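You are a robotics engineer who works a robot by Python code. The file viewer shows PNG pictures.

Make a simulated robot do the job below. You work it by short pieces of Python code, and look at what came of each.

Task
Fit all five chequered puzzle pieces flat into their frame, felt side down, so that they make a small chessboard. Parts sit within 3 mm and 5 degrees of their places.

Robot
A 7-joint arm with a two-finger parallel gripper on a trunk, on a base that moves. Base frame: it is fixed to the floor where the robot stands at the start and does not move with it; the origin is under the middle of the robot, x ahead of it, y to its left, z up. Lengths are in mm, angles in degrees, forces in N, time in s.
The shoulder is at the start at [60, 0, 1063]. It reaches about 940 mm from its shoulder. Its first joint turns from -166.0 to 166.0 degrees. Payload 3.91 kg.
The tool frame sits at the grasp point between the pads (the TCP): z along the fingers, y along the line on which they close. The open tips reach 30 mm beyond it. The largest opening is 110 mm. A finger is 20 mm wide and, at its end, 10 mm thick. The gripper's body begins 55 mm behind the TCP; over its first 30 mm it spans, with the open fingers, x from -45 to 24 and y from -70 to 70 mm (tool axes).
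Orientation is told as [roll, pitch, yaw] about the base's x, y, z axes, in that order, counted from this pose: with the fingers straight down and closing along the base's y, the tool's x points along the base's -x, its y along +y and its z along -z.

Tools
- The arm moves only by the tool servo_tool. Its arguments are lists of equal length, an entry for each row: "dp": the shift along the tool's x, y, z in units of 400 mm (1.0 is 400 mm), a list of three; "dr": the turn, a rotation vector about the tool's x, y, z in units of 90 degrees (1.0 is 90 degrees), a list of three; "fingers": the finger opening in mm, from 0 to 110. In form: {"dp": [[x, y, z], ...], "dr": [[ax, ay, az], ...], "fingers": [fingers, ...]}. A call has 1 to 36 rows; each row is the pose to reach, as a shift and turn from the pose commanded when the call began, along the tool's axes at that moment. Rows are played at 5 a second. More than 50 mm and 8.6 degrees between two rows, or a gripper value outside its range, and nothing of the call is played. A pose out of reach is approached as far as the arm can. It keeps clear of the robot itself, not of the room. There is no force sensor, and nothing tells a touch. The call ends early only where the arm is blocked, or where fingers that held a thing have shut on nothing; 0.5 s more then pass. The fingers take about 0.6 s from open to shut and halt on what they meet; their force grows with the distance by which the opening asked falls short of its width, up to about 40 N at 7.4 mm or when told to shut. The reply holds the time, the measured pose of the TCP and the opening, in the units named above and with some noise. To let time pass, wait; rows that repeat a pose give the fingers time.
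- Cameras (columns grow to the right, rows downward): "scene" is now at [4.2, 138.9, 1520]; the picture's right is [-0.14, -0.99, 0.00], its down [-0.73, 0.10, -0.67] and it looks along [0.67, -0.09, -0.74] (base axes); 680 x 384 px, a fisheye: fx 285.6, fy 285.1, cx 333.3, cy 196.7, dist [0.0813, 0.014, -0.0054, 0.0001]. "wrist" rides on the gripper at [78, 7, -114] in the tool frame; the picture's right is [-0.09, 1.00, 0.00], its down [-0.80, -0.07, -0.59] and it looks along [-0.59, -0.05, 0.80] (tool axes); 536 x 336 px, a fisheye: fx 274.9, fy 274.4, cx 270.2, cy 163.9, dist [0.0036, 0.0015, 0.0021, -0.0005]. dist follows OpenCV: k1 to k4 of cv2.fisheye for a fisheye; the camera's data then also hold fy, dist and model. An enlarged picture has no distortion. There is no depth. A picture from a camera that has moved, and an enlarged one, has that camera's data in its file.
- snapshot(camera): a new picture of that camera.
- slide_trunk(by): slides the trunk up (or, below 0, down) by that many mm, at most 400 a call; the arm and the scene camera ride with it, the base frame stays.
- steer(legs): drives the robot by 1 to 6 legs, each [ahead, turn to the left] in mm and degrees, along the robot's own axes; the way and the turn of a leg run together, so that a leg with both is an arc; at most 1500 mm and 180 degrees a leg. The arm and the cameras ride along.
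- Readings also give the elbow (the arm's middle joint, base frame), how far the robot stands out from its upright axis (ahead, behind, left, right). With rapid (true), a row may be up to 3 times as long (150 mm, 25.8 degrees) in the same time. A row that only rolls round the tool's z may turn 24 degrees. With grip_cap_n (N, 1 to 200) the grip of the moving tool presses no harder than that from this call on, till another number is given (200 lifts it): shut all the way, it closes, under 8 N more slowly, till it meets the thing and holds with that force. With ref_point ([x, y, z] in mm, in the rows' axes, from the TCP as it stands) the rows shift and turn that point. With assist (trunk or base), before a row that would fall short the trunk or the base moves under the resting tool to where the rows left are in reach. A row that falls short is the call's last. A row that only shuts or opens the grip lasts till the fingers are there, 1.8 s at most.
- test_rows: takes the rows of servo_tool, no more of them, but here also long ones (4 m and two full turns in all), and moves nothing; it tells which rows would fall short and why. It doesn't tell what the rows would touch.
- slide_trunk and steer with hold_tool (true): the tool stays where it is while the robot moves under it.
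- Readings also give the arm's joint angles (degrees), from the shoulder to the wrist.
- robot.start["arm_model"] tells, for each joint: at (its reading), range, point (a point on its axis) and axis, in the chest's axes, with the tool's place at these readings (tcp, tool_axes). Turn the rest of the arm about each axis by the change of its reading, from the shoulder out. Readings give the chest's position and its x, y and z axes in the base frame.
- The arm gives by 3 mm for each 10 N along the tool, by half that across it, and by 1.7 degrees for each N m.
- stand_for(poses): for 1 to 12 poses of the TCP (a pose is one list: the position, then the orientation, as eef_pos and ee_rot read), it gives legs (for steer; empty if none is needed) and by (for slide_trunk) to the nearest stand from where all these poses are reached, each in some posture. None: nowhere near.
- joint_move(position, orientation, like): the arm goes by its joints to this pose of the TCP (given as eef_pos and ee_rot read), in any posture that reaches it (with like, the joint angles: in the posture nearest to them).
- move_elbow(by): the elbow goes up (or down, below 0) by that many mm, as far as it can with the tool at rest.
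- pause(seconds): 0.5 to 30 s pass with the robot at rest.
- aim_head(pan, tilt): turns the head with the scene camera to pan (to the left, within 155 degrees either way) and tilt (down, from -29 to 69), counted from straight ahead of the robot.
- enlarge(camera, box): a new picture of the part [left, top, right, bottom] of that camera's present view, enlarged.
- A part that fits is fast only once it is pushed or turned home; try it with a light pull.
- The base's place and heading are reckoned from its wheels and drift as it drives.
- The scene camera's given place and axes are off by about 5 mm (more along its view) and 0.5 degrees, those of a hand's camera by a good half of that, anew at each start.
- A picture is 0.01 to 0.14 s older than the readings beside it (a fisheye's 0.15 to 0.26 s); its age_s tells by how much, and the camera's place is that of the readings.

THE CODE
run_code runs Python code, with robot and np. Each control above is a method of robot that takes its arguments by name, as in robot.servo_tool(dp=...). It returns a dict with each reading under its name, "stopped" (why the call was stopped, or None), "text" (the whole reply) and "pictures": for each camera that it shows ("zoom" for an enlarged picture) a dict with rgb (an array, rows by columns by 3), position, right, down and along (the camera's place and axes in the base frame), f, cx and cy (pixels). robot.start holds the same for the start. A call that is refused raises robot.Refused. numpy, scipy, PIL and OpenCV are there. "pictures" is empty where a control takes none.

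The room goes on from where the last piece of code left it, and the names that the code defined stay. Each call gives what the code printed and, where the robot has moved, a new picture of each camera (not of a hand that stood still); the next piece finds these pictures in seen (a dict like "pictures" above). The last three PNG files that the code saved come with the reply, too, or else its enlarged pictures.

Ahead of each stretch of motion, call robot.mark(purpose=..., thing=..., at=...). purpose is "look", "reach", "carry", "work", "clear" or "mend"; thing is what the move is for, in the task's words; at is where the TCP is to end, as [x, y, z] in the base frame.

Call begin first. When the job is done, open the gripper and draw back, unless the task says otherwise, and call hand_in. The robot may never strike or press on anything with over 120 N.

Request:
begin()

```text
The code runs in /workdir/runs/start0.
t: 0.0
eef_pos: [290.5, -206.6, 1082.0]
ee_rot: [-0.1, 0.0, 0.0]
grip_width: 110.3
joint angles: [-1.8, -8.8, -39.7, 129.3, -6.6, 57.6, -34.0]
elbow: [31.4, -24.1, 1442.4]
trunk travel left (down, up): [-508.0, 102.0]
robot x, y, heading: [-0.3, 1.4, 0.1]
stands out: [348.0, 250.0, 258.0, 275.0]
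chest position: [0.0, 1.0, 1062.8]
chest axes: [[1.0, 0.0, 0.0], [0.0, 1.0, 0.0], [0.0, 0.0, 1.0]]
head pan, tilt: [-7.9, 47.7]
at 0 s; pictures: scene, wrist
```

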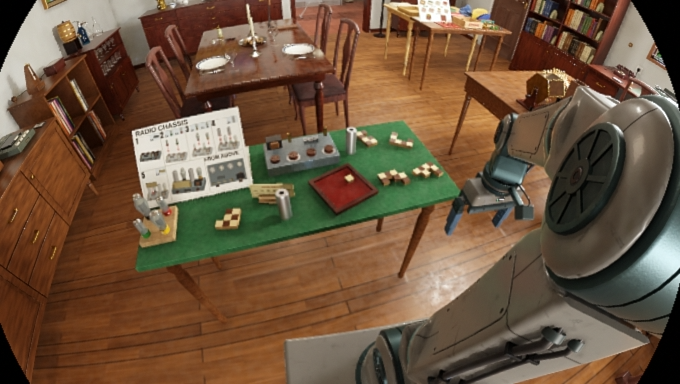

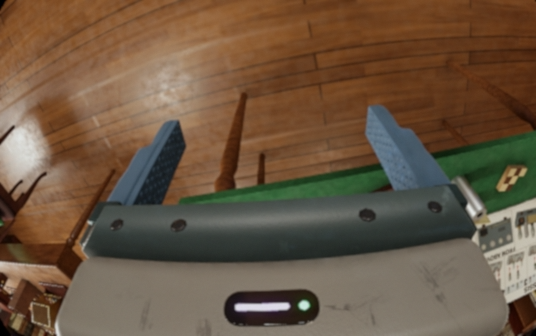

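```python
print(robot.start.keys())
print(robot.start['arm_model'])
for k,v in robot.start['pictures'].items(): print(k,{a:b for a,b in v.items() if a!='rgb'})
from PIL import Image
def zoom(cam,box,name=None):
    r=robot.enlarge(camera=cam,box=box)
    z=r['pictures']['zoom']
    if name: Image.fromarray(z['rgb']).save(name)
    return z
z1=zoom('scene',[300,115,460,220],'z1.png')
z2=zoom('scene',[190,165,310,245],'z2.png')
print({a:b for a,b in z1.items() if a!='rgb'}, z1['rgb'].shape)
```

```text
dict_keys(['stopped', 'text', 't', 'eef_pos', 'ee_rot', 'grip_width', 'joint angles', 'elbow', 'trunk travel left (down, up)', 'robot x, y, heading', 'stands out', 'chest position', 'chest axes', 'head pan, tilt', 'pictures', 'arm_model'])
{'at': [-1.79, -8.75, -39.71, 129.34, -6.61, 57.59, -34.03], 'range': [[-164.0, 164.0], [-84.0, 118.0], [-147.0, 147.0], [2.0, 147.0], [-164.0, 164.0], [-115.0, 115.0], [-172.0, 172.0]], 'point': [[60.0, 0.0, -159.9], [60.0, 0.0, 0.1], [42.7, -0.6, 112.7], [31.7, -25.1, 380.1], [124.3, -92.9, 351.7], [290.8, -205.3, 224.2], [290.8, -205.3, 154.2]], 'axis': [[0.0, 0.0, -1.0], [-0.0312, 0.9995, 0.0], [-0.1521, -0.0048, 0.9884], [0.6071, 0.7886, 0.0973], [0.6996, -0.4725, -0.536], [0.5597, 0.8287, 0.0], [0.0, 0.0, -1.0]], 'slides': [False, False, False, False, False, False, False], 'tcp': [290.8, -205.3, 19.2], 'tool_axes': [[-1.0, 0.0001, 0.0], [0.0001, 1.0, 0.0], [0.0, 0.0, -1.0]]}
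scene {'position': array([   4.2,  138.9, 1520. ]), 'right': array([-0.1371, -0.9906,  0.    ]), 'down': array([-0.7332,  0.1015, -0.6724]), 'along': array([ 0.666 , -0.0922, -0.7402]), 'f': 285.6, 'cx': 333.3, 'cy': 196.7, 'fy': 285.1, 'dist': array([ 0.0813,  0.014 , -0.0054,  0.0001]), 'model': 'fisheye', 'age_s': 0.171}
wrist {'position': array([ 211.8, -198.9, 1195.8]), 'right': array([8.710e-02, 9.962e-01, 5.000e-04]), 'down': array([ 0.8011, -0.0703,  0.5944]), 'along': array([ 0.5922, -0.0514, -0.8042]), 'f': 274.9, 'cx': 270.2, 'cy': 163.9, 'fy': 274.4, 'dist': array([ 0.0036,  0.0015,  0.0021, -0.0005]), 'model': 'fisheye', 'age_s': 0.195}
{'position': array([   4.2,  138.9, 1520. ]), 'right': array([-0.1371, -0.9906,  0.    ]), 'down': array([-0.7332,  0.1015, -0.6724]), 'along': array([ 0.666 , -0.0922, -0.7402]), 'f': 1140.1, 'cx': 135.9, 'cy': 466.4, 'age_s': 0.171} (680, 680, 3)
at 0 s; pictures: z1.png, z2.png
```

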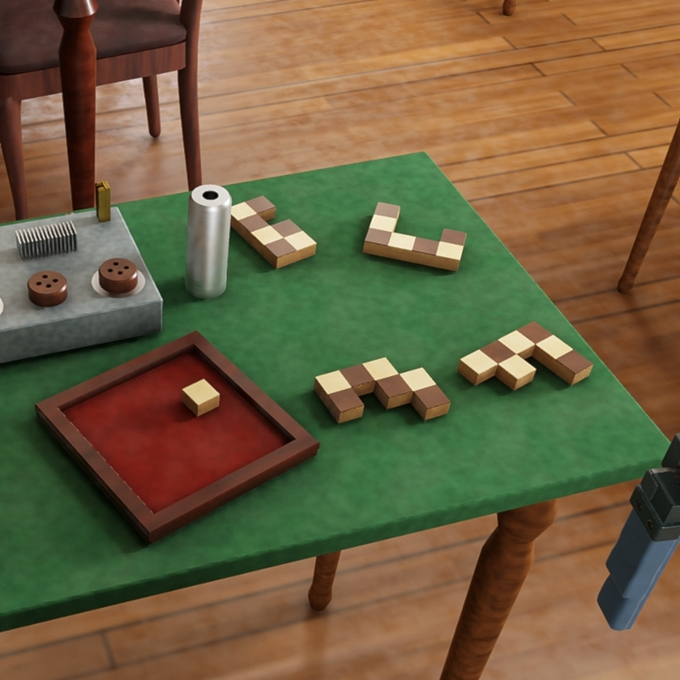

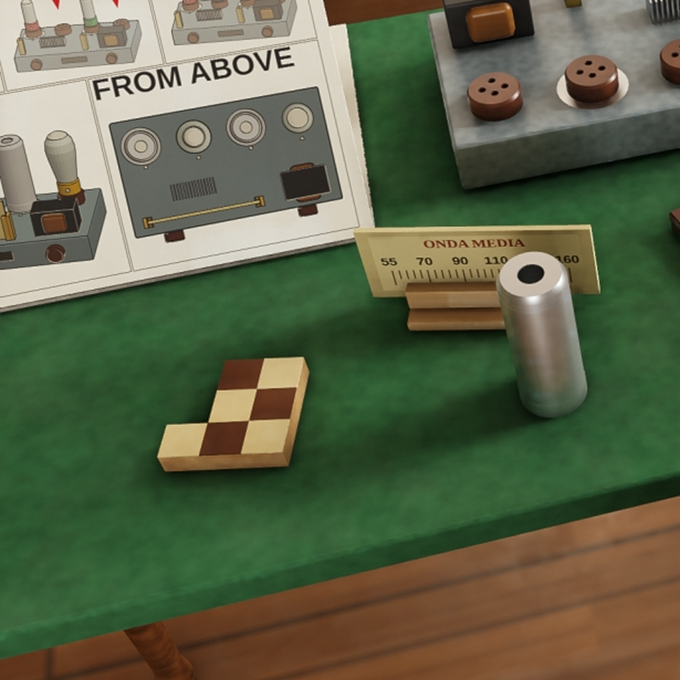

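```python
zF=zoom('scene',[302,149,382,229],'z1.png')
zA=zoom('scene',[348,106,418,176],'z2.png')
zB=zoom('scene',[374,138,448,212],'z3.png')
for z in (zF,zA,zB): print({a:b for a,b in z.items() if a!='rgb'}, z['rgb'].shape)
```

```text
{'position': array([   4.2,  138.9, 1520. ]), 'right': array([-0.1371, -0.9906,  0.    ]), 'down': array([-0.7332,  0.1015, -0.6724]), 'along': array([ 0.666 , -0.0922, -0.7402]), 'f': 2393.1, 'cx': 265.6, 'cy': 406.2, 'age_s': 0.171} (680, 680, 3)
{'position': array([   4.2,  138.9, 1520. ]), 'right': array([-0.1371, -0.9906,  0.    ]), 'down': array([-0.7332,  0.1015, -0.6724]), 'along': array([ 0.666 , -0.0922, -0.7402]), 'f': 2536.7, 'cx': -120.3, 'cy': 856.1, 'age_s': 0.171} (680, 680, 3)
{'position': array([   4.2,  138.9, 1520. ]), 'right': array([-0.1371, -0.9906,  0.    ]), 'down': array([-0.7332,  0.1015, -0.6724]), 'along': array([ 0.666 , -0.0922, -0.7402]), 'f': 2431.4, 'cx': -348.9, 'cy': 535.9, 'age_s': 0.171} (680, 680, 3)
at 0 s; pictures: z1.png, z2.png, z3.png
```

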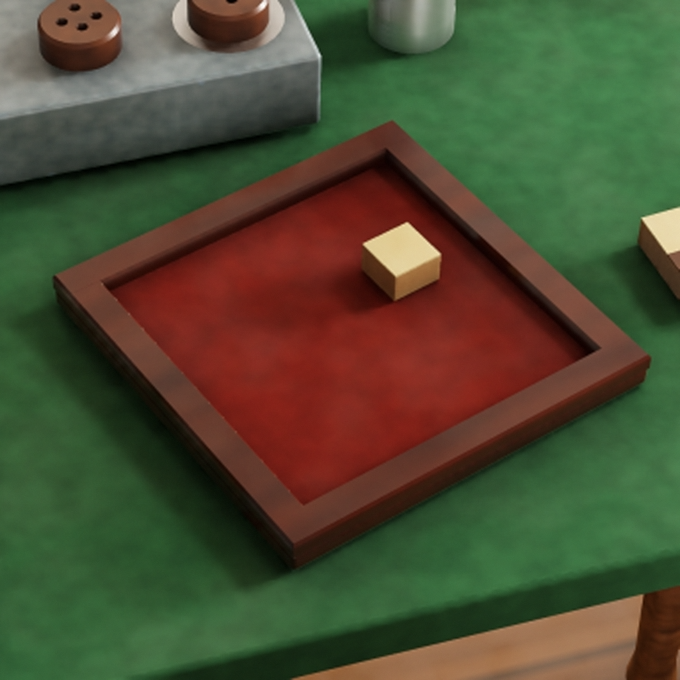

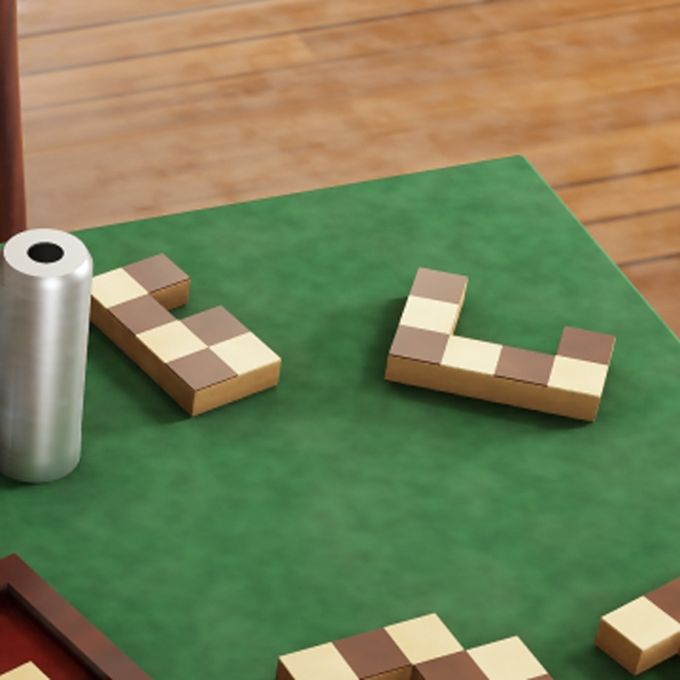

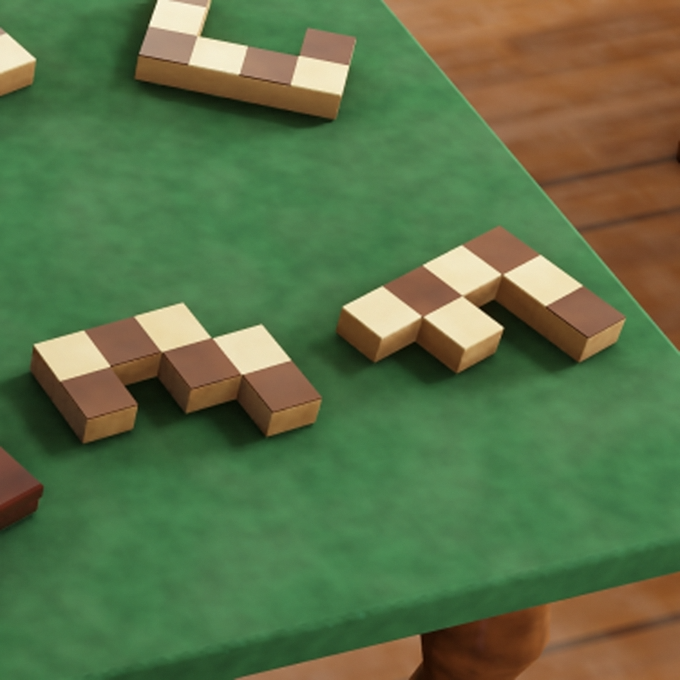

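```python
zE=zoom('scene',[203,194,253,244],'z1.png')
zW=zoom('wrist',[486,152,536,202],'z2.png')
for z in (zE,zW): print({a:b for a,b in z.items() if a!='rgb'}, z['rgb'].shape)
```

```text
{'position': array([   4.2,  138.9, 1520. ]), 'right': array([-0.1371, -0.9906,  0.    ]), 'down': array([-0.7332,  0.1015, -0.6724]), 'along': array([ 0.666 , -0.0922, -0.7402]), 'f': 2536.7, 'cx': 1318.5, 'cy': 128.5, 'age_s': 0.171} (680, 680, 3)
{'position': array([ 211.8, -198.9, 1195.8]), 'right': array([8.710e-02, 9.962e-01, 5.000e-04]), 'down': array([ 0.8011, -0.0703,  0.5944]), 'along': array([ 0.5922, -0.0514, -0.8042]), 'f': 1186.0, 'cx': -1180.4, 'cy': 182.8, 'age_s': 0.195} (536, 536, 3)
at 0 s; pictures: z1.png, z2.png
```

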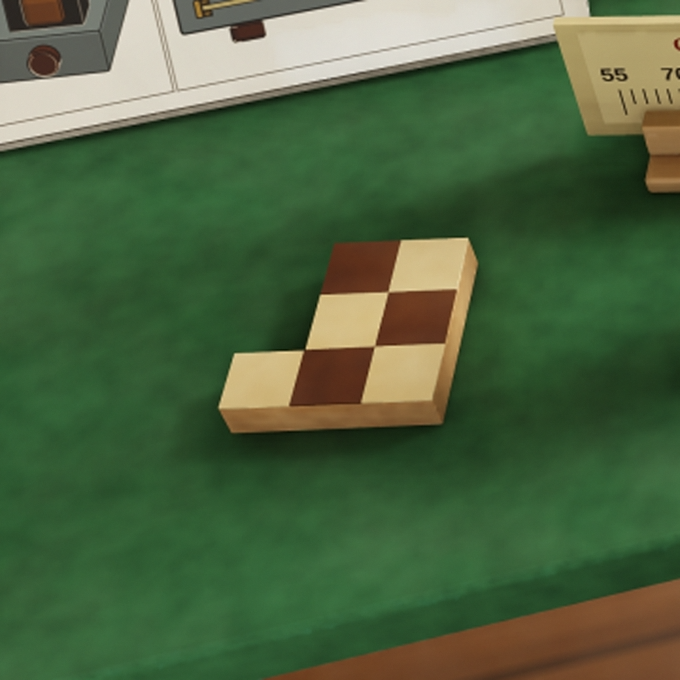

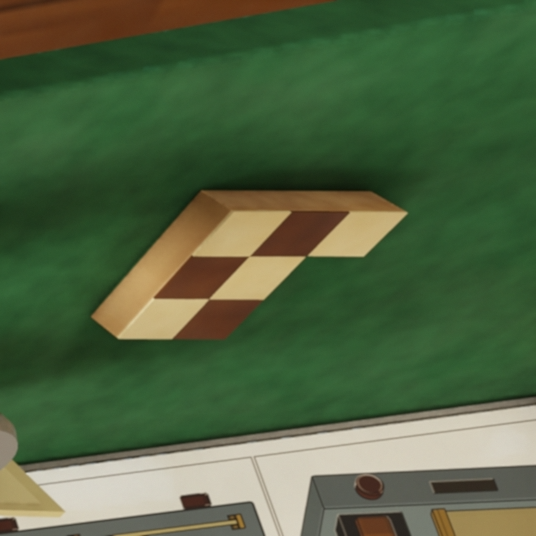

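```python
import cv2
np.set_printoptions(precision=2,suppress=True,linewidth=160)
def ray(c,u,v):
    x=(u-c['cx'])/c['f']; y=(v-c['cy'])/c.get('fy',c['f'])
    if c.get('model')=='fisheye':
        K=np.array([[c['f'],0,c['cx']],[0,c['fy'],c['cy']],[0,0,1]])
        x,y=cv2.fisheye.undistortPoints(np.array([[[u,v]]],float),K,np.array(c['dist']))[0,0]
    d=x*np.array(c['right'])+y*np.array(c['down'])+np.array(c['along'])
    return np.array(c['position'],float),d/np.linalg.norm(d)
def hit(c,u,v,z):
    o,d=ray(c,u,v); return o+d*(z-o[2])/d[2]
def tri(obs):
    A=np.zeros((3,3));b=np.zeros(3);R=[]
    for c,u,v in obs:
        o,d=ray(c,u,v);M=np.eye(3)-np.outer(d,d);A+=M;b+=M@o;R.append((o,M))
    p=np.linalg.solve(A,b)
    return p,[round(float(np.linalg.norm(M@(p-o))),2) for o,M in R]
for a,b in [((220,408),(408,212)),((433,401),(231,211)),((468,238),(118,339)),((335,243),(222,339)),((388,292),(210,299)),((375,347),(250,257)),((443,424),(203,191)),((232,433),(373,192)),((478,263),(92,317))]:
    print(tri([(zE,*a),(zW,*b)]))
```

```text
(array([578.69, 448.29, 796.5 ]), [1.39, 1.39])
(array([572.93, 375.14, 794.84]), [1.47, 1.47])
(array([647.88, 369.35, 794.71]), [1.68, 1.68])
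(array([652.63, 418.28, 794.24]), [1.69, 1.69])
(array([624.73, 395.82, 795.51]), [1.47, 1.47])
(array([599.54, 397.65, 795.86]), [1.64, 1.64])
(array([572.12, 374.87, 781.86]), [1.33, 1.33])
(array([578.69, 448.68, 781.96]), [1.63, 1.63])
(array([647.19, 369.04, 780.64]), [1.58, 1.58])
at 0 s; pictures: none, as the robot has not moved
```

```python
def proj(c,P):
    P=np.asarray(P,float); d=P-np.array(c['position'])
    X=d@np.array(c['right']);Y=d@np.array(c['down']);Z=d@np.array(c['along'])
    if c.get('model')=='fisheye':
        r=np.hypot(X,Y);th=np.arctan2(r,Z);k=c['dist']
        td=th*(1+k[0]*th**2+k[1]*th**4+k[2]*th**6+k[3]*th**8)
        s=td/np.maximum(r,1e-9)
        return np.stack([c['cx']+c['f']*X*s,c['cy']+c['fy']*Y*s],-1)
    return np.stack([c['cx']+c['f']*X/Z,c['cy']+c['f']*Y/Z],-1)
def topview(c,x0,x1,y0,y1,z,s):
    xs=np.arange(x1,x0,-1/s);ys=np.arange(y1,y0,-1/s)
    X,Y=np.meshgrid(xs,ys,indexing='ij')
    uv=proj(c,np.stack([X,Y,np.full_like(X,z)],-1)).astype(np.float32)
    return cv2.remap(c['rgb'],uv[...,0],uv[...,1],cv2.INTER_CUBIC)
def grid(im,x0,x1,y0,y1,s,step=50):
    im=im.copy()
    for x in np.arange(np.ceil(x0/step)*step,x1,step):
        r=int((x1-x)*s);cv2.line(im,(0,r),(12,r),(255,255,255),1);cv2.putText(im,str(int(x)),(14,r+4),0,0.4,(255,255,0),1)
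        for y in np.arange(np.ceil(y0/step)*step,y1,step):
            cv2.circle(im,(int((y1-y)*s),r),1,(0,255,255),-1)
    for y in np.arange(np.ceil(y0/step)*step,y1,step):
        q=int((y1-y)*s);cv2.line(im,(q,0),(q,12),(255,255,255),1);cv2.putText(im,str(int(y)),(q-12,24),0,0.4,(255,255,0),1)
    return im
Image.fromarray(grid(topview(z1,480,1000,-330,200,795,1.8),480,1000,-330,200,1.8)).save('z1.png')
sc=robot.start['pictures']['scene']
Image.fromarray(grid(topview(sc,400,1100,-400,800,781,0.9),400,1100,-400,800,0.9,100)).save('z2.png')
for n,pts in [('outer',[(53,277),(393,121),(650,357),(293,545)]),('inner',[(103,284),(388,149),(601,348),(305,504)]),('cube',[(362,243),(408,222),(441,253),(395,276)])]:
    P=np.array([hit(zF,*p,795) for p in pts]);print(n,P,np.linalg.norm(P-np.roll(P,1,0),axis=1))
```

```text
outer [[ 743.48  128.93  795.  ]
 [ 823.68  -33.58  795.  ]
 [ 662.   -114.03  795.  ]
 [ 582.85   48.04  795.  ]] [179.86 181.22 180.58 180.36]
inner [[736.28 108.01 795.  ]
 [805.02 -28.01 795.  ]
 [669.87 -94.98 795.  ]
 [602.74  40.34 795.  ]] [149.7  152.41 150.83 151.05]
cube [[746.05  -6.26 795.  ]
 [756.4  -28.5  795.  ]
 [735.16 -39.24 795.  ]
 [723.9  -16.98 795.  ]] [24.6  24.53 23.81 24.95]
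at 0 s; pictures: z1.png, z2.png
```

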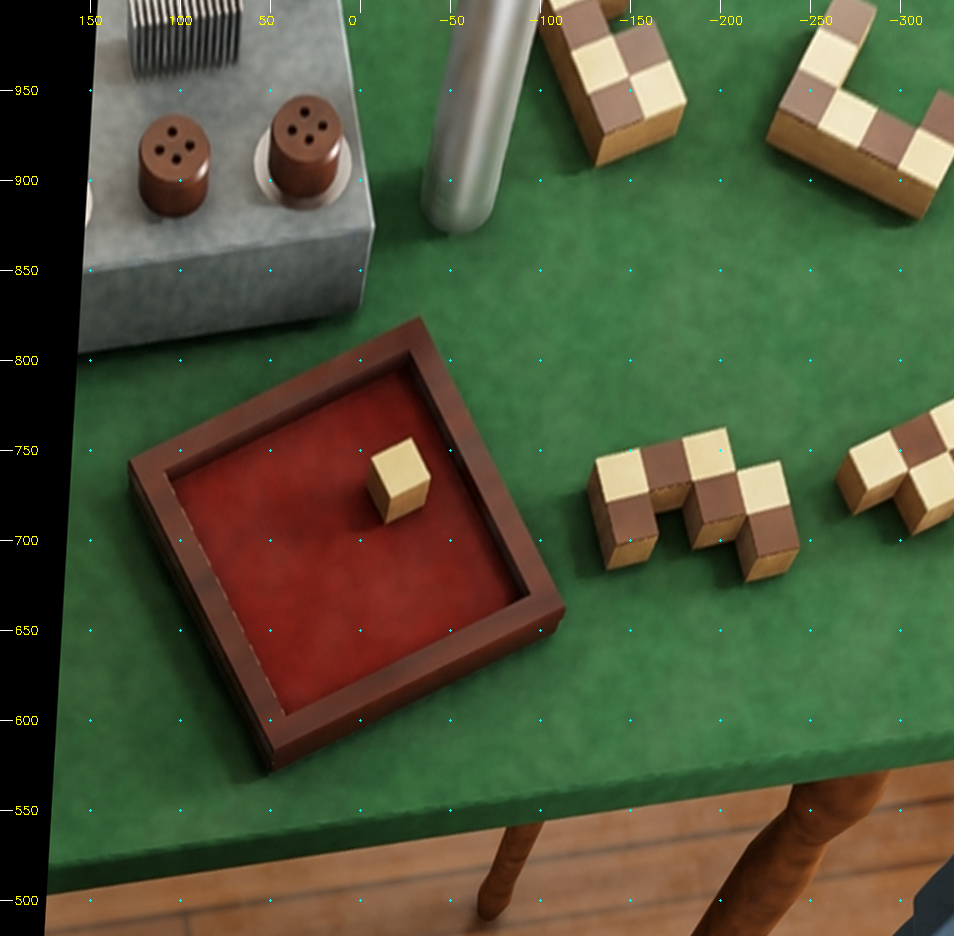

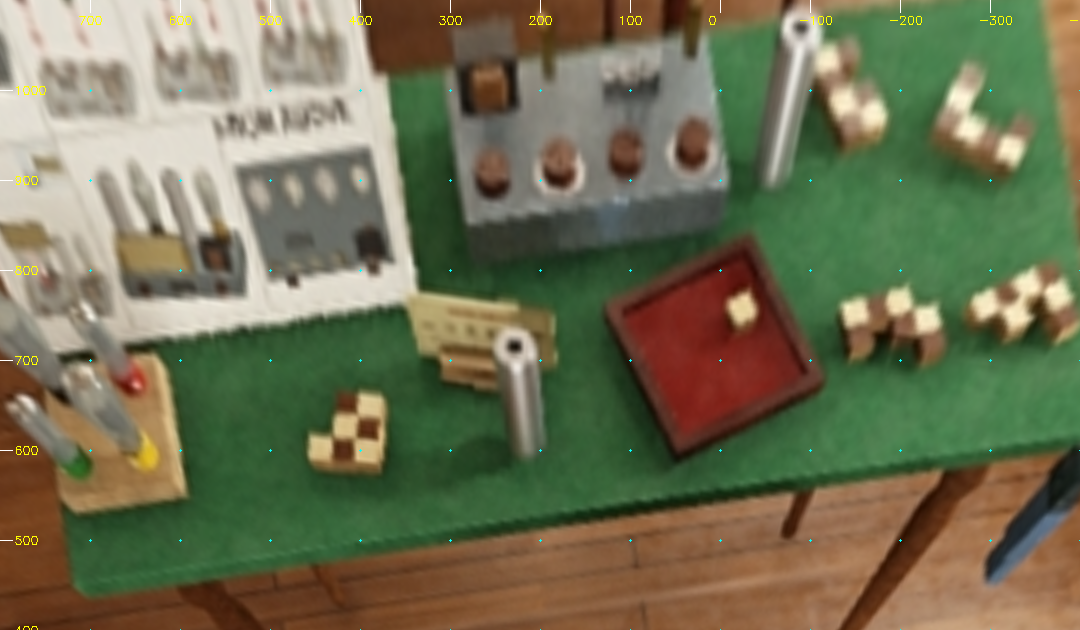

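```python
PC={'A':{(0,3):1,(1,3):0,(0,2):0,(0,1):1,(1,1):0,(0,0):0,(1,0):1},
'B':{(0,2):0,(0,1):1,(0,0):0,(1,0):1,(2,0):0,(3,0):1,(3,1):0},
'C':{(0,2):1,(1,2):0,(2,2):1,(0,1):0,(2,1):0,(3,1):1,(3,0):0},
'D':{(0,2):1,(1,2):0,(2,2):1,(3,2):0,(1,1):1,(3,1):1,(3,0):0},
'E':{(0,0):1,(1,0):0,(2,0):1,(1,1):1,(2,1):0,(1,2):0,(2,2):1}}
def rotc(c,k):
    a,b=c
    for _ in range(k): a,b=-b,a
    return a,b
def solve(cube,colour=True):
    pl={}
    for n,p in PC.items():
        pl[n]=[]
        for k in range(4):
            for i in range(-4,10):
                for j in range(-4,10):
                    cs={(rotc(c,k)[0]+i,rotc(c,k)[1]+j):l for c,l in p.items()}
                    if all(0<=a<6 and 0<=b<6 and (a,b)!=cube and (not colour or ((a+b-sum(cube))%2==0)==bool(l)) for (a,b),l in cs.items()):
                        pl[n].append((k,i,j,frozenset(cs)))
    out=[]
    def rec(ns,used,acc):
        if not ns: out.append(dict(acc));return
        for q in pl[ns[0]]:
            if not q[3]&used: rec(ns[1:],used|q[3],acc+[(ns[0],q)])
    rec(list(PC),frozenset(),[])
    return out
for cube in [(4,3),(4,4),(3,3),(5,3),(5,4)]:
  for col in (True,False):
    S=solve(cube,col);print(cube,col,len(S))
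    for s in S:
        for b in range(5,-1,-1): print(' '.join(next((n for n in s if (a,b) in s[n][3]),'#') for a in range(6)))
        print({n:q[:3] for n,q in s.items()})
```

```text
(4, 3) True 1
B B B B A A
B C C B A A
C C D B # A
C D D E A A
C C D E E E
D D D E E E
{'A': (2, 5, 5), 'B': (2, 3, 5), 'C': (1, 2, 1), 'D': (3, 0, 3), 'E': (3, 3, 2)}
(4, 3) False 1
B B B B A A
B C C B A A
C C D B # A
C D D E A A
C C D E E E
D D D E E E
{'A': (2, 5, 5), 'B': (2, 3, 5), 'C': (1, 2, 1), 'D': (3, 0, 3), 'E': (3, 3, 2)}
(4, 4) True 0
(4, 4) False 0
(3, 3) True 0
(3, 3) False 0
(5, 3) True 0
(5, 3) False 0
(5, 4) True 1
B B B B A A
B C C B A #
C C D B A A
C D D E A A
C C D E E E
D D D E E E
{'A': (0, 4, 2), 'B': (2, 3, 5), 'C': (1, 2, 1), 'D': (3, 0, 3), 'E': (3, 3, 2)}
(5, 4) False 1
B B B B A A
B C C B A #
C C D B A A
C D D E A A
C C D E E E
D D D E E E
{'A': (0, 4, 2), 'B': (2, 3, 5), 'C': (1, 2, 1), 'D': (3, 0, 3), 'E': (3, 3, 2)}
at 0 s; pictures: none, as the robot has not moved
```

```python
SOL=solve((4,3))[0]
fL0=zoom('wrist',[120,100,210,190],'z1.png')
fR0=zoom('wrist',[345,90,435,180],'z2.png')
for z in (fL0,fR0): print({a:b for a,b in z.items() if a!='rgb'}, z['rgb'].shape)
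zG=zoom('scene',[435,150,545,260],'z3.png')
for z in (880,600,400,300): print(z,hit(sc,286,340,z),hit(sc,400,330,z))
print('table',hit(sc,136,266,781),hit(sc,460,192,781),hit(sc,414,121,781))
print('legs',hit(sc,401,276,0),hit(sc,222,322,0))
print(robot.stand_for(poses=[[975,-140,815,0,0,0],[950,-290,815,0,0,0],[950,-290,950,0,0,0],[750,-330,815,0,0,0],[605,400,815,0,0,0],[650,20,820,0,0,0]]))
```

```text
{'position': array([ 211.8, -198.9, 1195.8]), 'right': array([0.09, 1.  , 0.  ]), 'down': array([ 0.8 , -0.07,  0.59]), 'along': array([ 0.59, -0.05, -0.8 ]), 'f': 1350.4, 'cx': 836.8, 'cy': 374.5, 'age_s': 0.195} (536, 536, 3)
{'position': array([ 211.8, -198.9, 1195.8]), 'right': array([0.09, 1.  , 0.  ]), 'down': array([ 0.8 , -0.07,  0.59]), 'along': array([ 0.59, -0.05, -0.8 ]), 'f': 1269.2, 'cx': -354.8, 'cy': 425.4, 'age_s': 0.195} (536, 536, 3)
880 [174.7  219.58 880.  ] [160.73 -33.09 880.  ]
600 [249.29 254.88 600.  ] [ 229.21 -108.34  600.  ]
400 [302.57 280.09 400.  ] [ 278.12 -162.09  400.  ]
300 [329.21 292.69 300.  ] [ 302.58 -188.96  300.  ]
table [457.22 717.17 781.  ] [ 627.76 -425.39  781.  ] [1107.48 -408.85  781.  ]
legs [ 690.11 -359.17    0.  ] [535.37 680.84   0.  ]
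{'stopped': None, 'text': 'legs: [[0.0, -21.8], [403.9, 0.0], [0.0, 36.8]]\nby: 100.0', 'legs': [[0.0, -21.8], [403.9, 0.0], [0.0, 36.8]], 'by': 100.0, 'pictures': {}}
at 0 s; pictures: scene, wrist, z1.png, z2.png, z3.png
```

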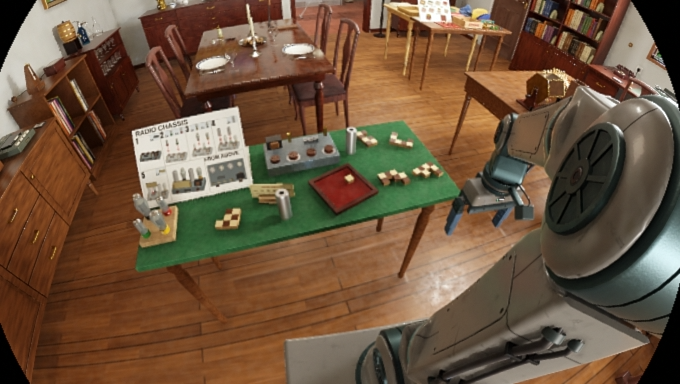

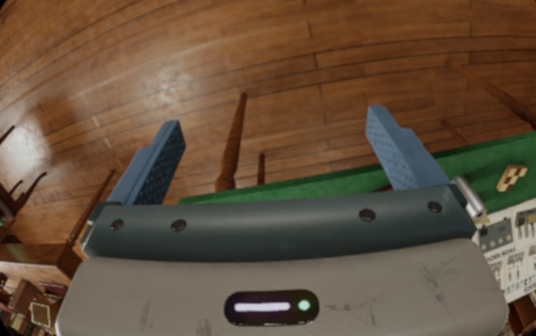

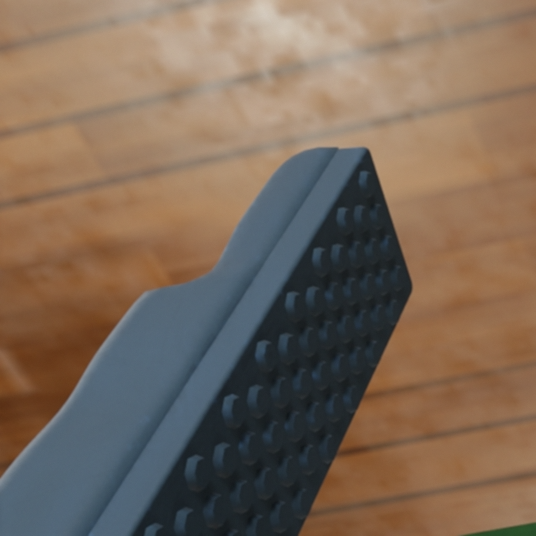

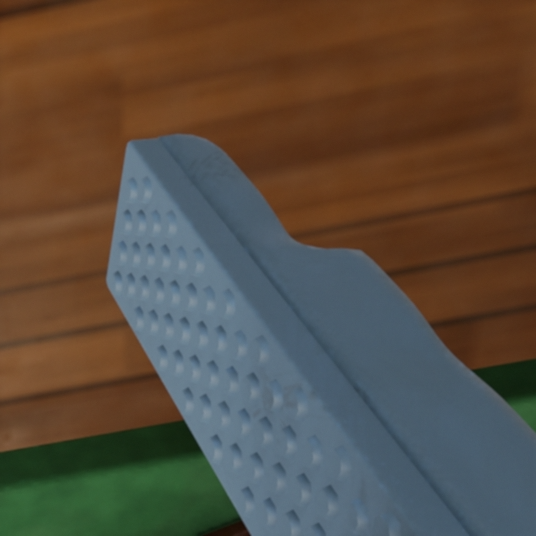

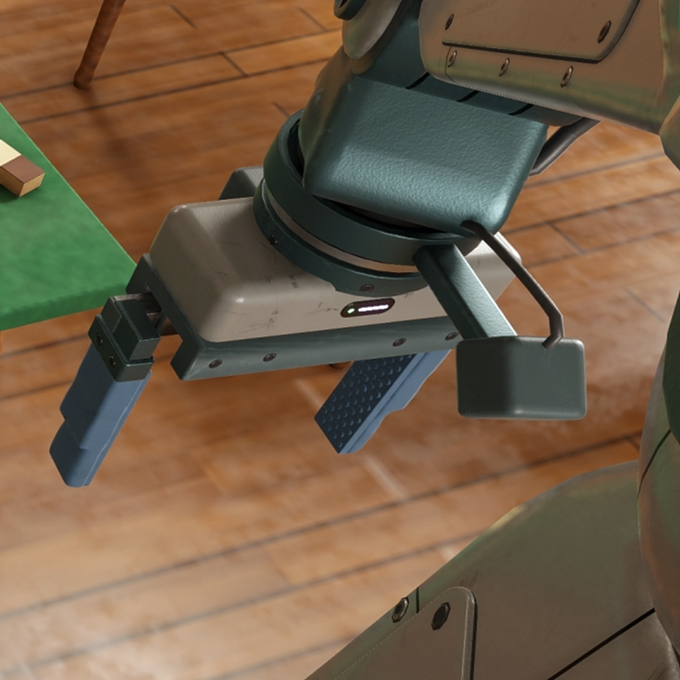

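```python
from scipy.spatial.transform import Rotation as Rot, Slerp
from scipy.optimize import least_squares
R0=np.diag([-1.,1,-1])
def Rt(rpy): return Rot.from_euler('xyz',rpy,degrees=True).as_matrix()@R0
def Rz(a): return Rot.from_euler('z',a,degrees=True).as_matrix()
st=robot.start
Rs=Rt(st['ee_rot']);ps=np.array(st['eef_pos'])
def camR(c): return np.stack([c['right'],c['down'],c['along']],1)
print(Rs.T@(fL0['position']-ps)); print(np.array2string(Rs.T@camR(fL0),precision=4))
for c,uv,y in [(fL0,(367,147),-55),(fL0,(412,289),-55),(fR0,(129,140),55),(fR0,(107,282),55)]:
    o,d=ray(c,*uv);o=Rs.T@(o-ps);d=Rs.T@d
    print(o+d*(y-o[1])/d[1], o+d*(30-o[2])/d[2])
# cans
b=hit(z1,207,287,781);print('can1 base',b)
o,d=ray(z1,210,194);t=((b-o)[:2]@d[:2])/(d[:2]@d[:2]);print('top',o+d*t)
b=hit(z2,552,393,781);print('can2 base',b)
o,d=ray(z2,532,274);t=((b-o)[:2]@d[:2])/(d[:2]@d[:2]);print('top',o+d*t)
# rough piece poses from corner clicks: (grid corner, pixel)
clicks={'A':(zA,[((0,0),(194,391)),((2,0),(281,358)),((2,4),(163,253)),((1,1),(209,346))]),
'B':(zA,[((0,0),(389,355)),((4,0),(601,395)),((4,2),(616,336)),((0,3),(419,267))]),
'C':(zB,[((0,3),(32,345)),((3,3),(183,303)),((4,0),(321,398)),((0,1),(84,420))]),
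'D':(zB,[((0,3),(340,307)),((4,3),(501,226)),((4,0),(625,317)),((1,1),(463,349))]),
'E':(zE,[((0,0),(220,408)),((3,0),(433,401)),((3,3),(468,238)),((1,3),(335,243))])}
def rigid2(G,W):
    G=np.array(G,float);W=np.array(W,float);g=G-G.mean(0);w=W-W.mean(0)
    a=np.arctan2((g[:,0]*w[:,1]-g[:,1]*w[:,0]).sum(),(g*w).sum())
    R=Rz(np.degrees(a))[:2,:2];t=W.mean(0)-R@G.mean(0)
    return t,np.degrees(a),np.sqrt((w**2).sum()/(g**2).sum())
P0={}
for n,(c,L) in clicks.items():
    t,a,s=rigid2([np.array(g)*25 for g,_ in L],[hit(c,*p,795)[:2] for _,p in L]);P0[n]=np.array([*t,795,a]);print(n,t,a,s)
t,a,s=rigid2([(0,0),(150,0),(150,150),(0,150)],[hit(zF,*p,794)[:2] for p in [(305,504),(601,348),(388,149),(103,284)]]);P0['F']=np.array([*t,794,a]);print('F',t,a,s)
for n in PC: print(n,'turn',(P0['F'][3]+90*SOL[n][0]-P0[n][3]+180)%360-180)
```

```text
[  78.7     7.5  -113.81]
[[-0.0871 -0.8011 -0.5922]
 [ 0.9962 -0.0713 -0.05  ]
 [-0.0022 -0.5943  0.8043]]
[  9.31 -55.    33.31] [ 10.87 -53.6   30.  ]
[-10.84 -55.    32.94] [ -9.04 -53.75  30.  ]
[17.54 55.   14.91] [10.37 60.57 30.  ]
[-0.34 55.   15.2 ] [-9.41 60.45 30.  ]
can1 base [904.45 -59.07 781.  ]
top [904.94 -56.81 892.77]
can2 base [606.07 215.06 781.  ]
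top [606.33 212.97 891.  ]
A [ 924.64 -135.75] -67.95704753299702 0.9849427884613368
B [ 939.54 -232.13] -116.60307215281324 0.987850431021854
C [ 672.15 -147.15] -76.65084853161402 0.9922345151923666
D [ 682.6  -302.86] -64.4558836893139 0.9896997063526148
E [577.45 449.47] -94.94048208093437 0.9879752920002218
F [603.8   39.62] -63.392696362751195 1.00804917318349
A turn -175.4356488297542
B turn -126.78962420993798
C turn 103.25815216886281
D turn -88.93681267343732
E turn -58.45221428181685
at 0 s; pictures: none, as the robot has not moved
```

```python
robot.mark(purpose='reach',thing='puzzle pieces on the table',at=[540,-206,1082])
r=robot.steer(legs=[[250,0]])
print(r['text'])
```

```text
t: 2.1
eef_pos: [541.8, -206.2, 1081.8]
ee_rot: [-0.1, 0.0, 0.1]
grip_width: 110.3
joint angles: [-1.8, -8.8, -39.7, 129.3, -6.6, 57.6, -34.0]
elbow: [280.7, -26.2, 1442.9]
trunk travel left (down, up): [-508.0, 102.0]
robot x, y, heading: [249.6, -2.9, 0.1]
stands out: [348.0, 250.0, 258.0, 275.0]
chest position: [251.6, -1.9, 1062.4]
chest axes: [[1.0, 0.0017, -0.0002], [-0.0017, 1.0, 0.0], [0.0002, 0.0, 1.0]]
head pan, tilt: [-7.9, 47.7]
at 2 s; pictures: scene, wrist
```

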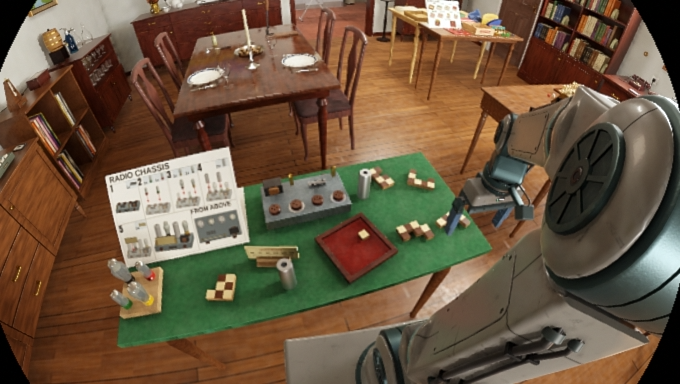

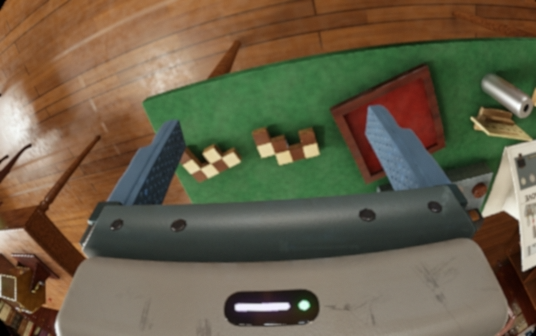

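```python
for i in range(3):
    q=robot.snapshot(camera='wrist');w=q['pictures']['wrist'];print(list(q.keys()),q.get('eef_pos'),w['position'],w['along']*100)
def zoomat(cam,P,half,name=None,base=None):
    c=base or robot.snapshot(camera=cam)['pictures'][cam]
    u,v=proj(c,P);H,W=c['rgb'].shape[:2]
    u=int(round(np.clip(u,half,W-half)));v=int(round(np.clip(v,half,H-half)))
    return zoom(cam,[u-half,v-half,u+half,v+half],name)
def l2w(P,l,dz=0):
    return np.array([P[0],P[1],P[2]+dz])+Rz(P[3])@np.array([l[0],l[1],0.])
sF=zoomat('scene',l2w(P0['F'],(75,75)),44,'z1.png')
wF=zoomat('wrist',l2w(P0['F'],(75,75)),62,'z2.png')
wC=zoomat('wrist',l2w(P0['C'],(50,37)),40,'z3.png')
wD=zoomat('wrist',l2w(P0['D'],(50,37)),40)
sP={n:zoomat('scene',l2w(P0[n],(40,40)),30) for n in PC}
```

```text
['stopped', 'text', 'taken', 'pictures'] None [ 464.4 -199.9 1194.1] [ 59.18  -4.99 -80.46]
['stopped', 'text', 'taken', 'pictures'] None [ 464.4 -199.9 1194.1] [ 59.18  -4.99 -80.46]
['stopped', 'text', 'taken', 'pictures'] None [ 464.4 -199.9 1194.1] [ 59.18  -4.99 -80.46]
at 2 s; pictures: z1.png, z2.png, z3.png
```

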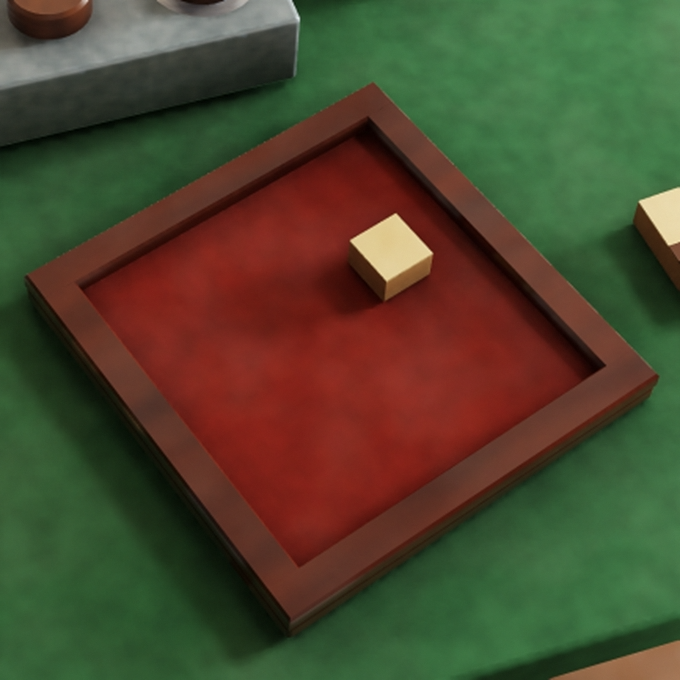

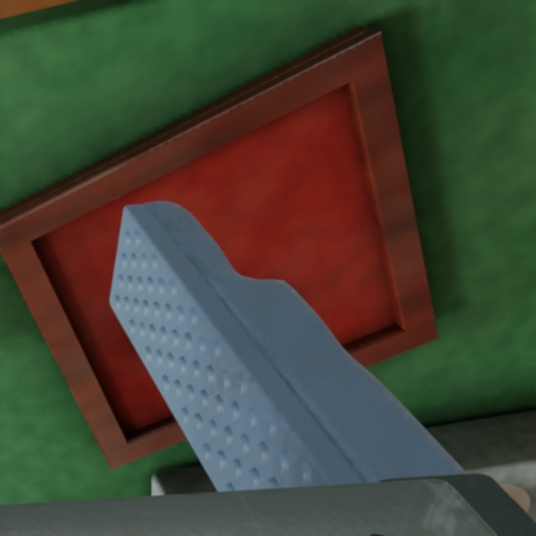

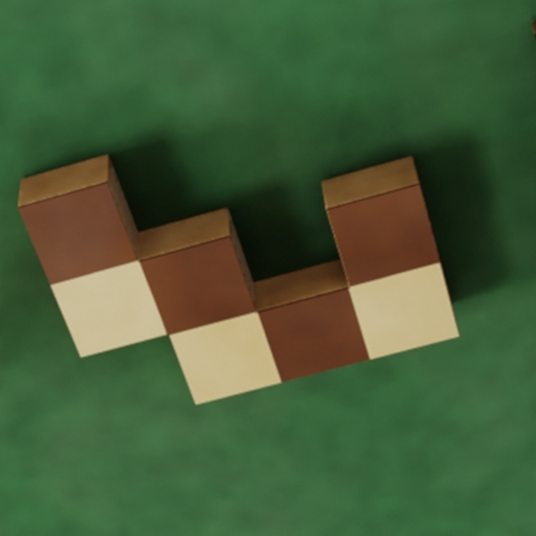

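```python
from scipy.ndimage import map_coordinates, gaussian_filter1d
G=dict(p=25.,g=0.3,h=15.,c=0.5,w=15.,d=9.,e=6.,gc=0.3)
def edges_of(n,G):
    p,g,h=G['p'],G['g'],G['h'];E=[]
    if n=='F':
        c,w,d,e,gc=G['c'],G['w'],G['d'],G['e'],G['gc']
        for off,z,tag in [(c,0,'in'),(c+w,0,'out'),(c,-d,'floor')]:
            for i in range(6):
                a,b=i*p,(i+1)*p
                E+=[((a,-off,z),(b,-off,z),tag,(0,-1)),((a,6*p+off,z),(b,6*p+off,z),tag,(0,1)),((-off,a,z),(-off,b,z),tag,(-1,0)),((6*p+off,a,z),(6*p+off,b,z),tag,(1,0))]
        x0,x1,y0,y1=4*p+gc,5*p-gc,3*p+gc,4*p-gc
        for z,tag in[(e,'cube'),(-d,'cubeb')]:
            E+=[((x0,y0,z),(x1,y0,z),tag,(0,-1)),((x0,y1,z),(x1,y1,z),tag,(0,1)),((x0,y0,z),(x0,y1,z),tag,(-1,0)),((x1,y0,z),(x1,y1,z),tag,(1,0))]
        return E
    C=PC[n]
    for (a,b) in C:
        for da,db in[(1,0),(-1,0),(0,1),(0,-1)]:
            inner=(a+da,b+db) in C
            if inner and da+db<0: continue
            o=p/2-(0 if inner else g);m=np.array([(a+.5)*p+da*o,(b+.5)*p+db*o]);t=np.array([-db,da])*p/2
            E.append(((*(m-t),0),(*(m+t),0),'int' if inner else 'top',(da,db)))
            if not inner:E.append(((*(m-t),-h),(*(m+t),-h),'bot',(da,db)))
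    return E
def boxes_of(n,G):
    p,g,h=G['p'],G['g'],G['h']
    if n=='F':
        c,w,d,e,gc=G['c'],G['w'],G['d'],G['e'],G['gc'];L=6*p+c
        return [((-c-w,-c-w,-d-4),(-c,L+w,0)),((L,-c-w,-d-4),(L+w,L+w,0)),((-c,-c-w,-d-4),(L,-c,0)),((-c,L,-d-4),(L,L+w,0)),((4*p+gc,3*p+gc,-d),(5*p-gc,4*p-gc,e))]
    C=PC[n];f=lambda a,b:0 if (a,b) in C else g
    return [((a*p+f(a-1,b),b*p+f(a,b-1),-h),((a+1)*p-f(a+1,b),(b+1)*p-f(a,b+1),0)) for a,b in C]
def T_(R,t):
    T=np.eye(4);T[:3,:3]=R;T[:3,3]=t;return T
def TP(P): return T_(Rz(P[3]),P[:3])
def ap(T,X): return np.asarray(X,float)@T[:3,:3].T+T[:3,3]
def ortho(R):
    U,_,V=np.linalg.svd(R);return U@V
def Tcam(c): return T_(ortho(camR(c)),c['position'])
def setcam(c,T):
    c=dict(c);c['position']=T[:3,3];c['right'],c['down'],c['along']=T[:3,0],T[:3,1],T[:3,2];return c
def dT(x): return T_(Rot.from_rotvec(x[3:6],degrees=True).as_matrix(),x[:3])
def show(T): return np.r_[T[:3,3],Rot.from_matrix(T[:3,:3]).as_euler('xyz',degrees=True)]
inv=np.linalg.inv
def occluded(o,X,occ):
    X=np.atleast_2d(X);out=np.zeros(len(X),bool)
    for T,B in occ:
        Ti=inv(T);ol=ap(Ti,o);Xl=ap(Ti,X);D=ol-Xl;L=np.linalg.norm(D,axis=1);D=D/L[:,None];D[np.abs(D)<1e-9]=1e-9
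        for lo,hi in B:
            t0=(np.array(lo)-Xl)/D;t1=(np.array(hi)-Xl)/D
            a=np.minimum(t0,t1).max(1);b=np.maximum(t0,t1).min(1)
            out|=(np.minimum(b,L)-np.maximum(a,0)>0.3)
    return out
def hand_boxes(wd,m=2.5):
    y=wd/2
    return [((-10-m,y-m,-60),(10+m,y+11+m,30+m)),((-10-m,-y-11-m,-60),(10+m,-y+m,30+m)),((-10-m,y,-60),(10+m,y+17+m,8)),((-10-m,-y-17-m,-60),(10+m,-y,8)),((-45,-75,-130),(24+m,75,-55+m))]
def measure(c,n,T,occ=(),R=8,tags=None,G_=None,thr=1.5,nsub=2):
    G_=G_ or G
    im=c['rgb'].astype(float);H,W=im.shape[:2];obs=[];occ=list(occ)+[(T,boxes_of(n,G_))]
    s=np.arange(-R-3,R+3.01,0.25)
    for i,(a,b,tag,nr) in enumerate(edges_of(n,G_)):
        if tags and tag not in tags: continue
        a=np.array(a,float);b=np.array(b,float)
        ts=np.linspace(.13,.87,nsub+1)
        for t0,t1 in zip(ts[:-1],ts[1:]):
            X=ap(T,a+np.linspace(t0,t1,14)[:,None]*(b-a));uv=proj(c,X)
            if uv.min()<R+4 or uv[:,0].max()>W-R-5 or uv[:,1].max()>H-R-5: continue
            if occluded(np.array(c['position']),X[[0,7,13]],occ).any(): continue
            d=uv[-1]-uv[0];d/=np.linalg.norm(d);nn=np.array([-d[1],d[0]])
            Q=uv[:,None,:]+s[None,:,None]*nn
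            pr=np.stack([map_coordinates(im[...,k],[Q[...,1],Q[...,0]],order=1).mean(0) for k in range(3)],1)
            gr=np.linalg.norm(gaussian_filter1d(pr,4,axis=0,order=1,mode='nearest'),axis=1)*4
            pk=[j for j in range(12,len(s)-12) if gr[j]>=gr[j-1] and gr[j]>gr[j+1] and gr[j]>thr]
            if not pk: continue
            j=max(pk,key=lambda j:gr[j]*np.exp(-.5*(s[j]/(.6*R))**2))
            off=s[j]+.25*.5*(gr[j-1]-gr[j+1])/(gr[j-1]-2*gr[j]+gr[j+1])
            obs.append((i,*(uv.mean(0)+off*nn),gr[j]))
    return np.array(obs).reshape(-1,4)
_ec={}
def earr(n,G_):
    k=(n,tuple(G_.values()))
    if k not in _ec:
        if len(_ec)>3000:_ec.clear()
        E=edges_of(n,G_);_ec[k]=(np.array([e[0] for e in E],float),np.array([e[1] for e in E],float))
    return _ec[k]
def resid(c,n,T,obs,G_=None):
    A,B=earr(n,G_ or G);i=obs[:,0].astype(int)
    a=proj(c,ap(T,A[i]));b=proj(c,ap(T,B[i]));d=b-a;d/=np.linalg.norm(d,axis=1)[:,None]
    return (obs[:,1]-a[:,0])*-d[:,1]+(obs[:,2]-a[:,1])*d[:,0]
def ctr(n): return np.array([3*G['p'],3*G['p'],0]) if n=='F' else np.r_[(np.mean(list(PC[n]),0)+.5)*G['p'],0]
def pert(T,n,x):
    m=ap(T,ctr(n));return T_(np.eye(3),m)@dT(x)@T_(np.eye(3),-m)@T
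def fit(c,n,T,occ=(),Rs=(14,7,4),dof=(0,1,2,5),free=(),tags=None,verbose=True):
    G_=dict(G)
    for R in Rs:
        obs=measure(c,n,T,occ,R,tags,G_)
        def un(x):
            y=np.zeros(6);y[list(dof)]=x[:len(dof)];g=dict(G_)
            for k,v in zip(free,x[len(dof):]):g[k]=G_[k]+v
            return pert(T,n,y),g
        s=least_squares(lambda x:resid(c,n,un(x)[0],obs,un(x)[1]),np.zeros(len(dof)+len(free)),loss='cauchy',f_scale=max(.5,R/7),diff_step=None)
        T,G_=un(s.x)
    if verbose:print(n,show(T),'n',len(obs),'med|r| %.2f'%np.median(np.abs(s.fun)),{k:round(G_[k],2) for k in free})
    return T,obs,G_
def coarse(c,n,T,rng=20):
    im=c['rgb'].astype(float);sc_=np.clip(im[...,1]-0,0,255)*(im[...,0]>im[...,1]-10)
    dk=(im[...,0]>im[...,1]*1.15)*100.
    L=np.array([((a+u)*G['p'],(b+v)*G['p'],0) for (a,b) in PC[n] for u in(.08,.5,.92) for v in (.08,.5,.92)]);sg=np.repeat(list(PC[n].values()),9)
    best=(-1e9,)
    for dx in np.arange(-rng,rng+.1,1):
        for dy in np.arange(-rng,rng+.1,1):
            uv=proj(c,ap(T,L)+[dx,dy,0]);a=map_coordinates(sc_,[uv[:,1],uv[:,0]],order=1);b=map_coordinates(dk,[uv[:,1],uv[:,0]],order=1)
            v=(a*sg).sum()+((b-a*.5)*(1-sg)).sum()
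            if v>best[0]:best=(v,dx,dy)
    return T_(np.eye(3),[best[1],best[2],0])@T
def overlay(c,items,name,k=1.6,G_=None):
    im=cv2.resize(c['rgb'],None,fx=k,fy=k,interpolation=cv2.INTER_CUBIC)
    f=lambda p:tuple(np.round(((np.array(p)+.5)*k-.5)*16).astype(int).tolist())
    for n,T,obs in items:
        A,B=earr(n,G_ or G)
        for i in set(obs[:,0].astype(int)): cv2.line(im,f(proj(c,ap(T,A[i]*.9+B[i]*.1))),f(proj(c,ap(T,B[i]*.9+A[i]*.1))),(0,255,255),1,cv2.LINE_AA,4)
        for o in obs: cv2.circle(im,f(o[1:3]),30,(255,0,255),-1,cv2.LINE_AA,4)
    if name: Image.fromarray(im).save(name)
    return im
TS={}
for n in PC:
    TS[n],o,g_=fit(sP[n],n,coarse(sP[n],n,TP(P0[n])),free=('g','h'),Rs=(8,5,4))
T,o,g_=fit(wC,'C',coarse(wC,'C',TP(P0['C'])),free=('g','h'));overlay(wC,[('C',T,o)],'z1.png',G_=g_)
t,a,s=rigid2([(0,0),(150,0),(150,150),(0,150)],[hit(sF,*p,790)[:2] for p in [(300,567),(606,365),(369,116),(78,286)]])
TS['F'],o,g_=fit(sF,'F',TP([*t,790,a]),free=('c','w','d','e','gc'),dof=(0,1,5),Rs=(7,5,4));overlay(sF,[('F',TS['F'],o)],'z2.png',G_=g_)
```

```text
A [ 928.7  -135.77  794.87    0.      0.    -67.68] n 53 med|r| 0.12 {'g': np.float64(0.51), 'h': np.float64(14.97)}
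B [ 946.77 -232.99  792.87    0.      0.   -116.78] n 57 med|r| 0.17 {'g': np.float64(0.29), 'h': np.float64(14.79)}
C [ 676.5  -149.18  794.58    0.      0.    -76.21] n 59 med|r| 0.12 {'g': np.float64(0.39), 'h': np.float64(14.81)}
D [ 687.69 -305.41  794.19    0.      0.    -63.87] n 39 med|r| 0.13 {'g': np.float64(0.35), 'h': np.float64(14.82)}
E [578.99 448.51 795.53   0.     0.   -94.64] n 52 med|r| 0.14 {'g': np.float64(0.33), 'h': np.float64(14.51)}
C [ 671.65 -152.15  796.14    0.      0.    -76.95] n 60 med|r| 0.24 {'g': np.float64(0.18), 'h': np.float64(14.34)}
F [609.37  38.78 790.     0.     0.   -63.35] n 131 med|r| 0.19 {'c': np.float64(1.74), 'w': np.float64(14.12), 'd': np.float64(9.8), 'e': np.float64(8.26), 'gc': np.float64(0.25)}
at 2 s; pictures: z1.png, z2.png
```

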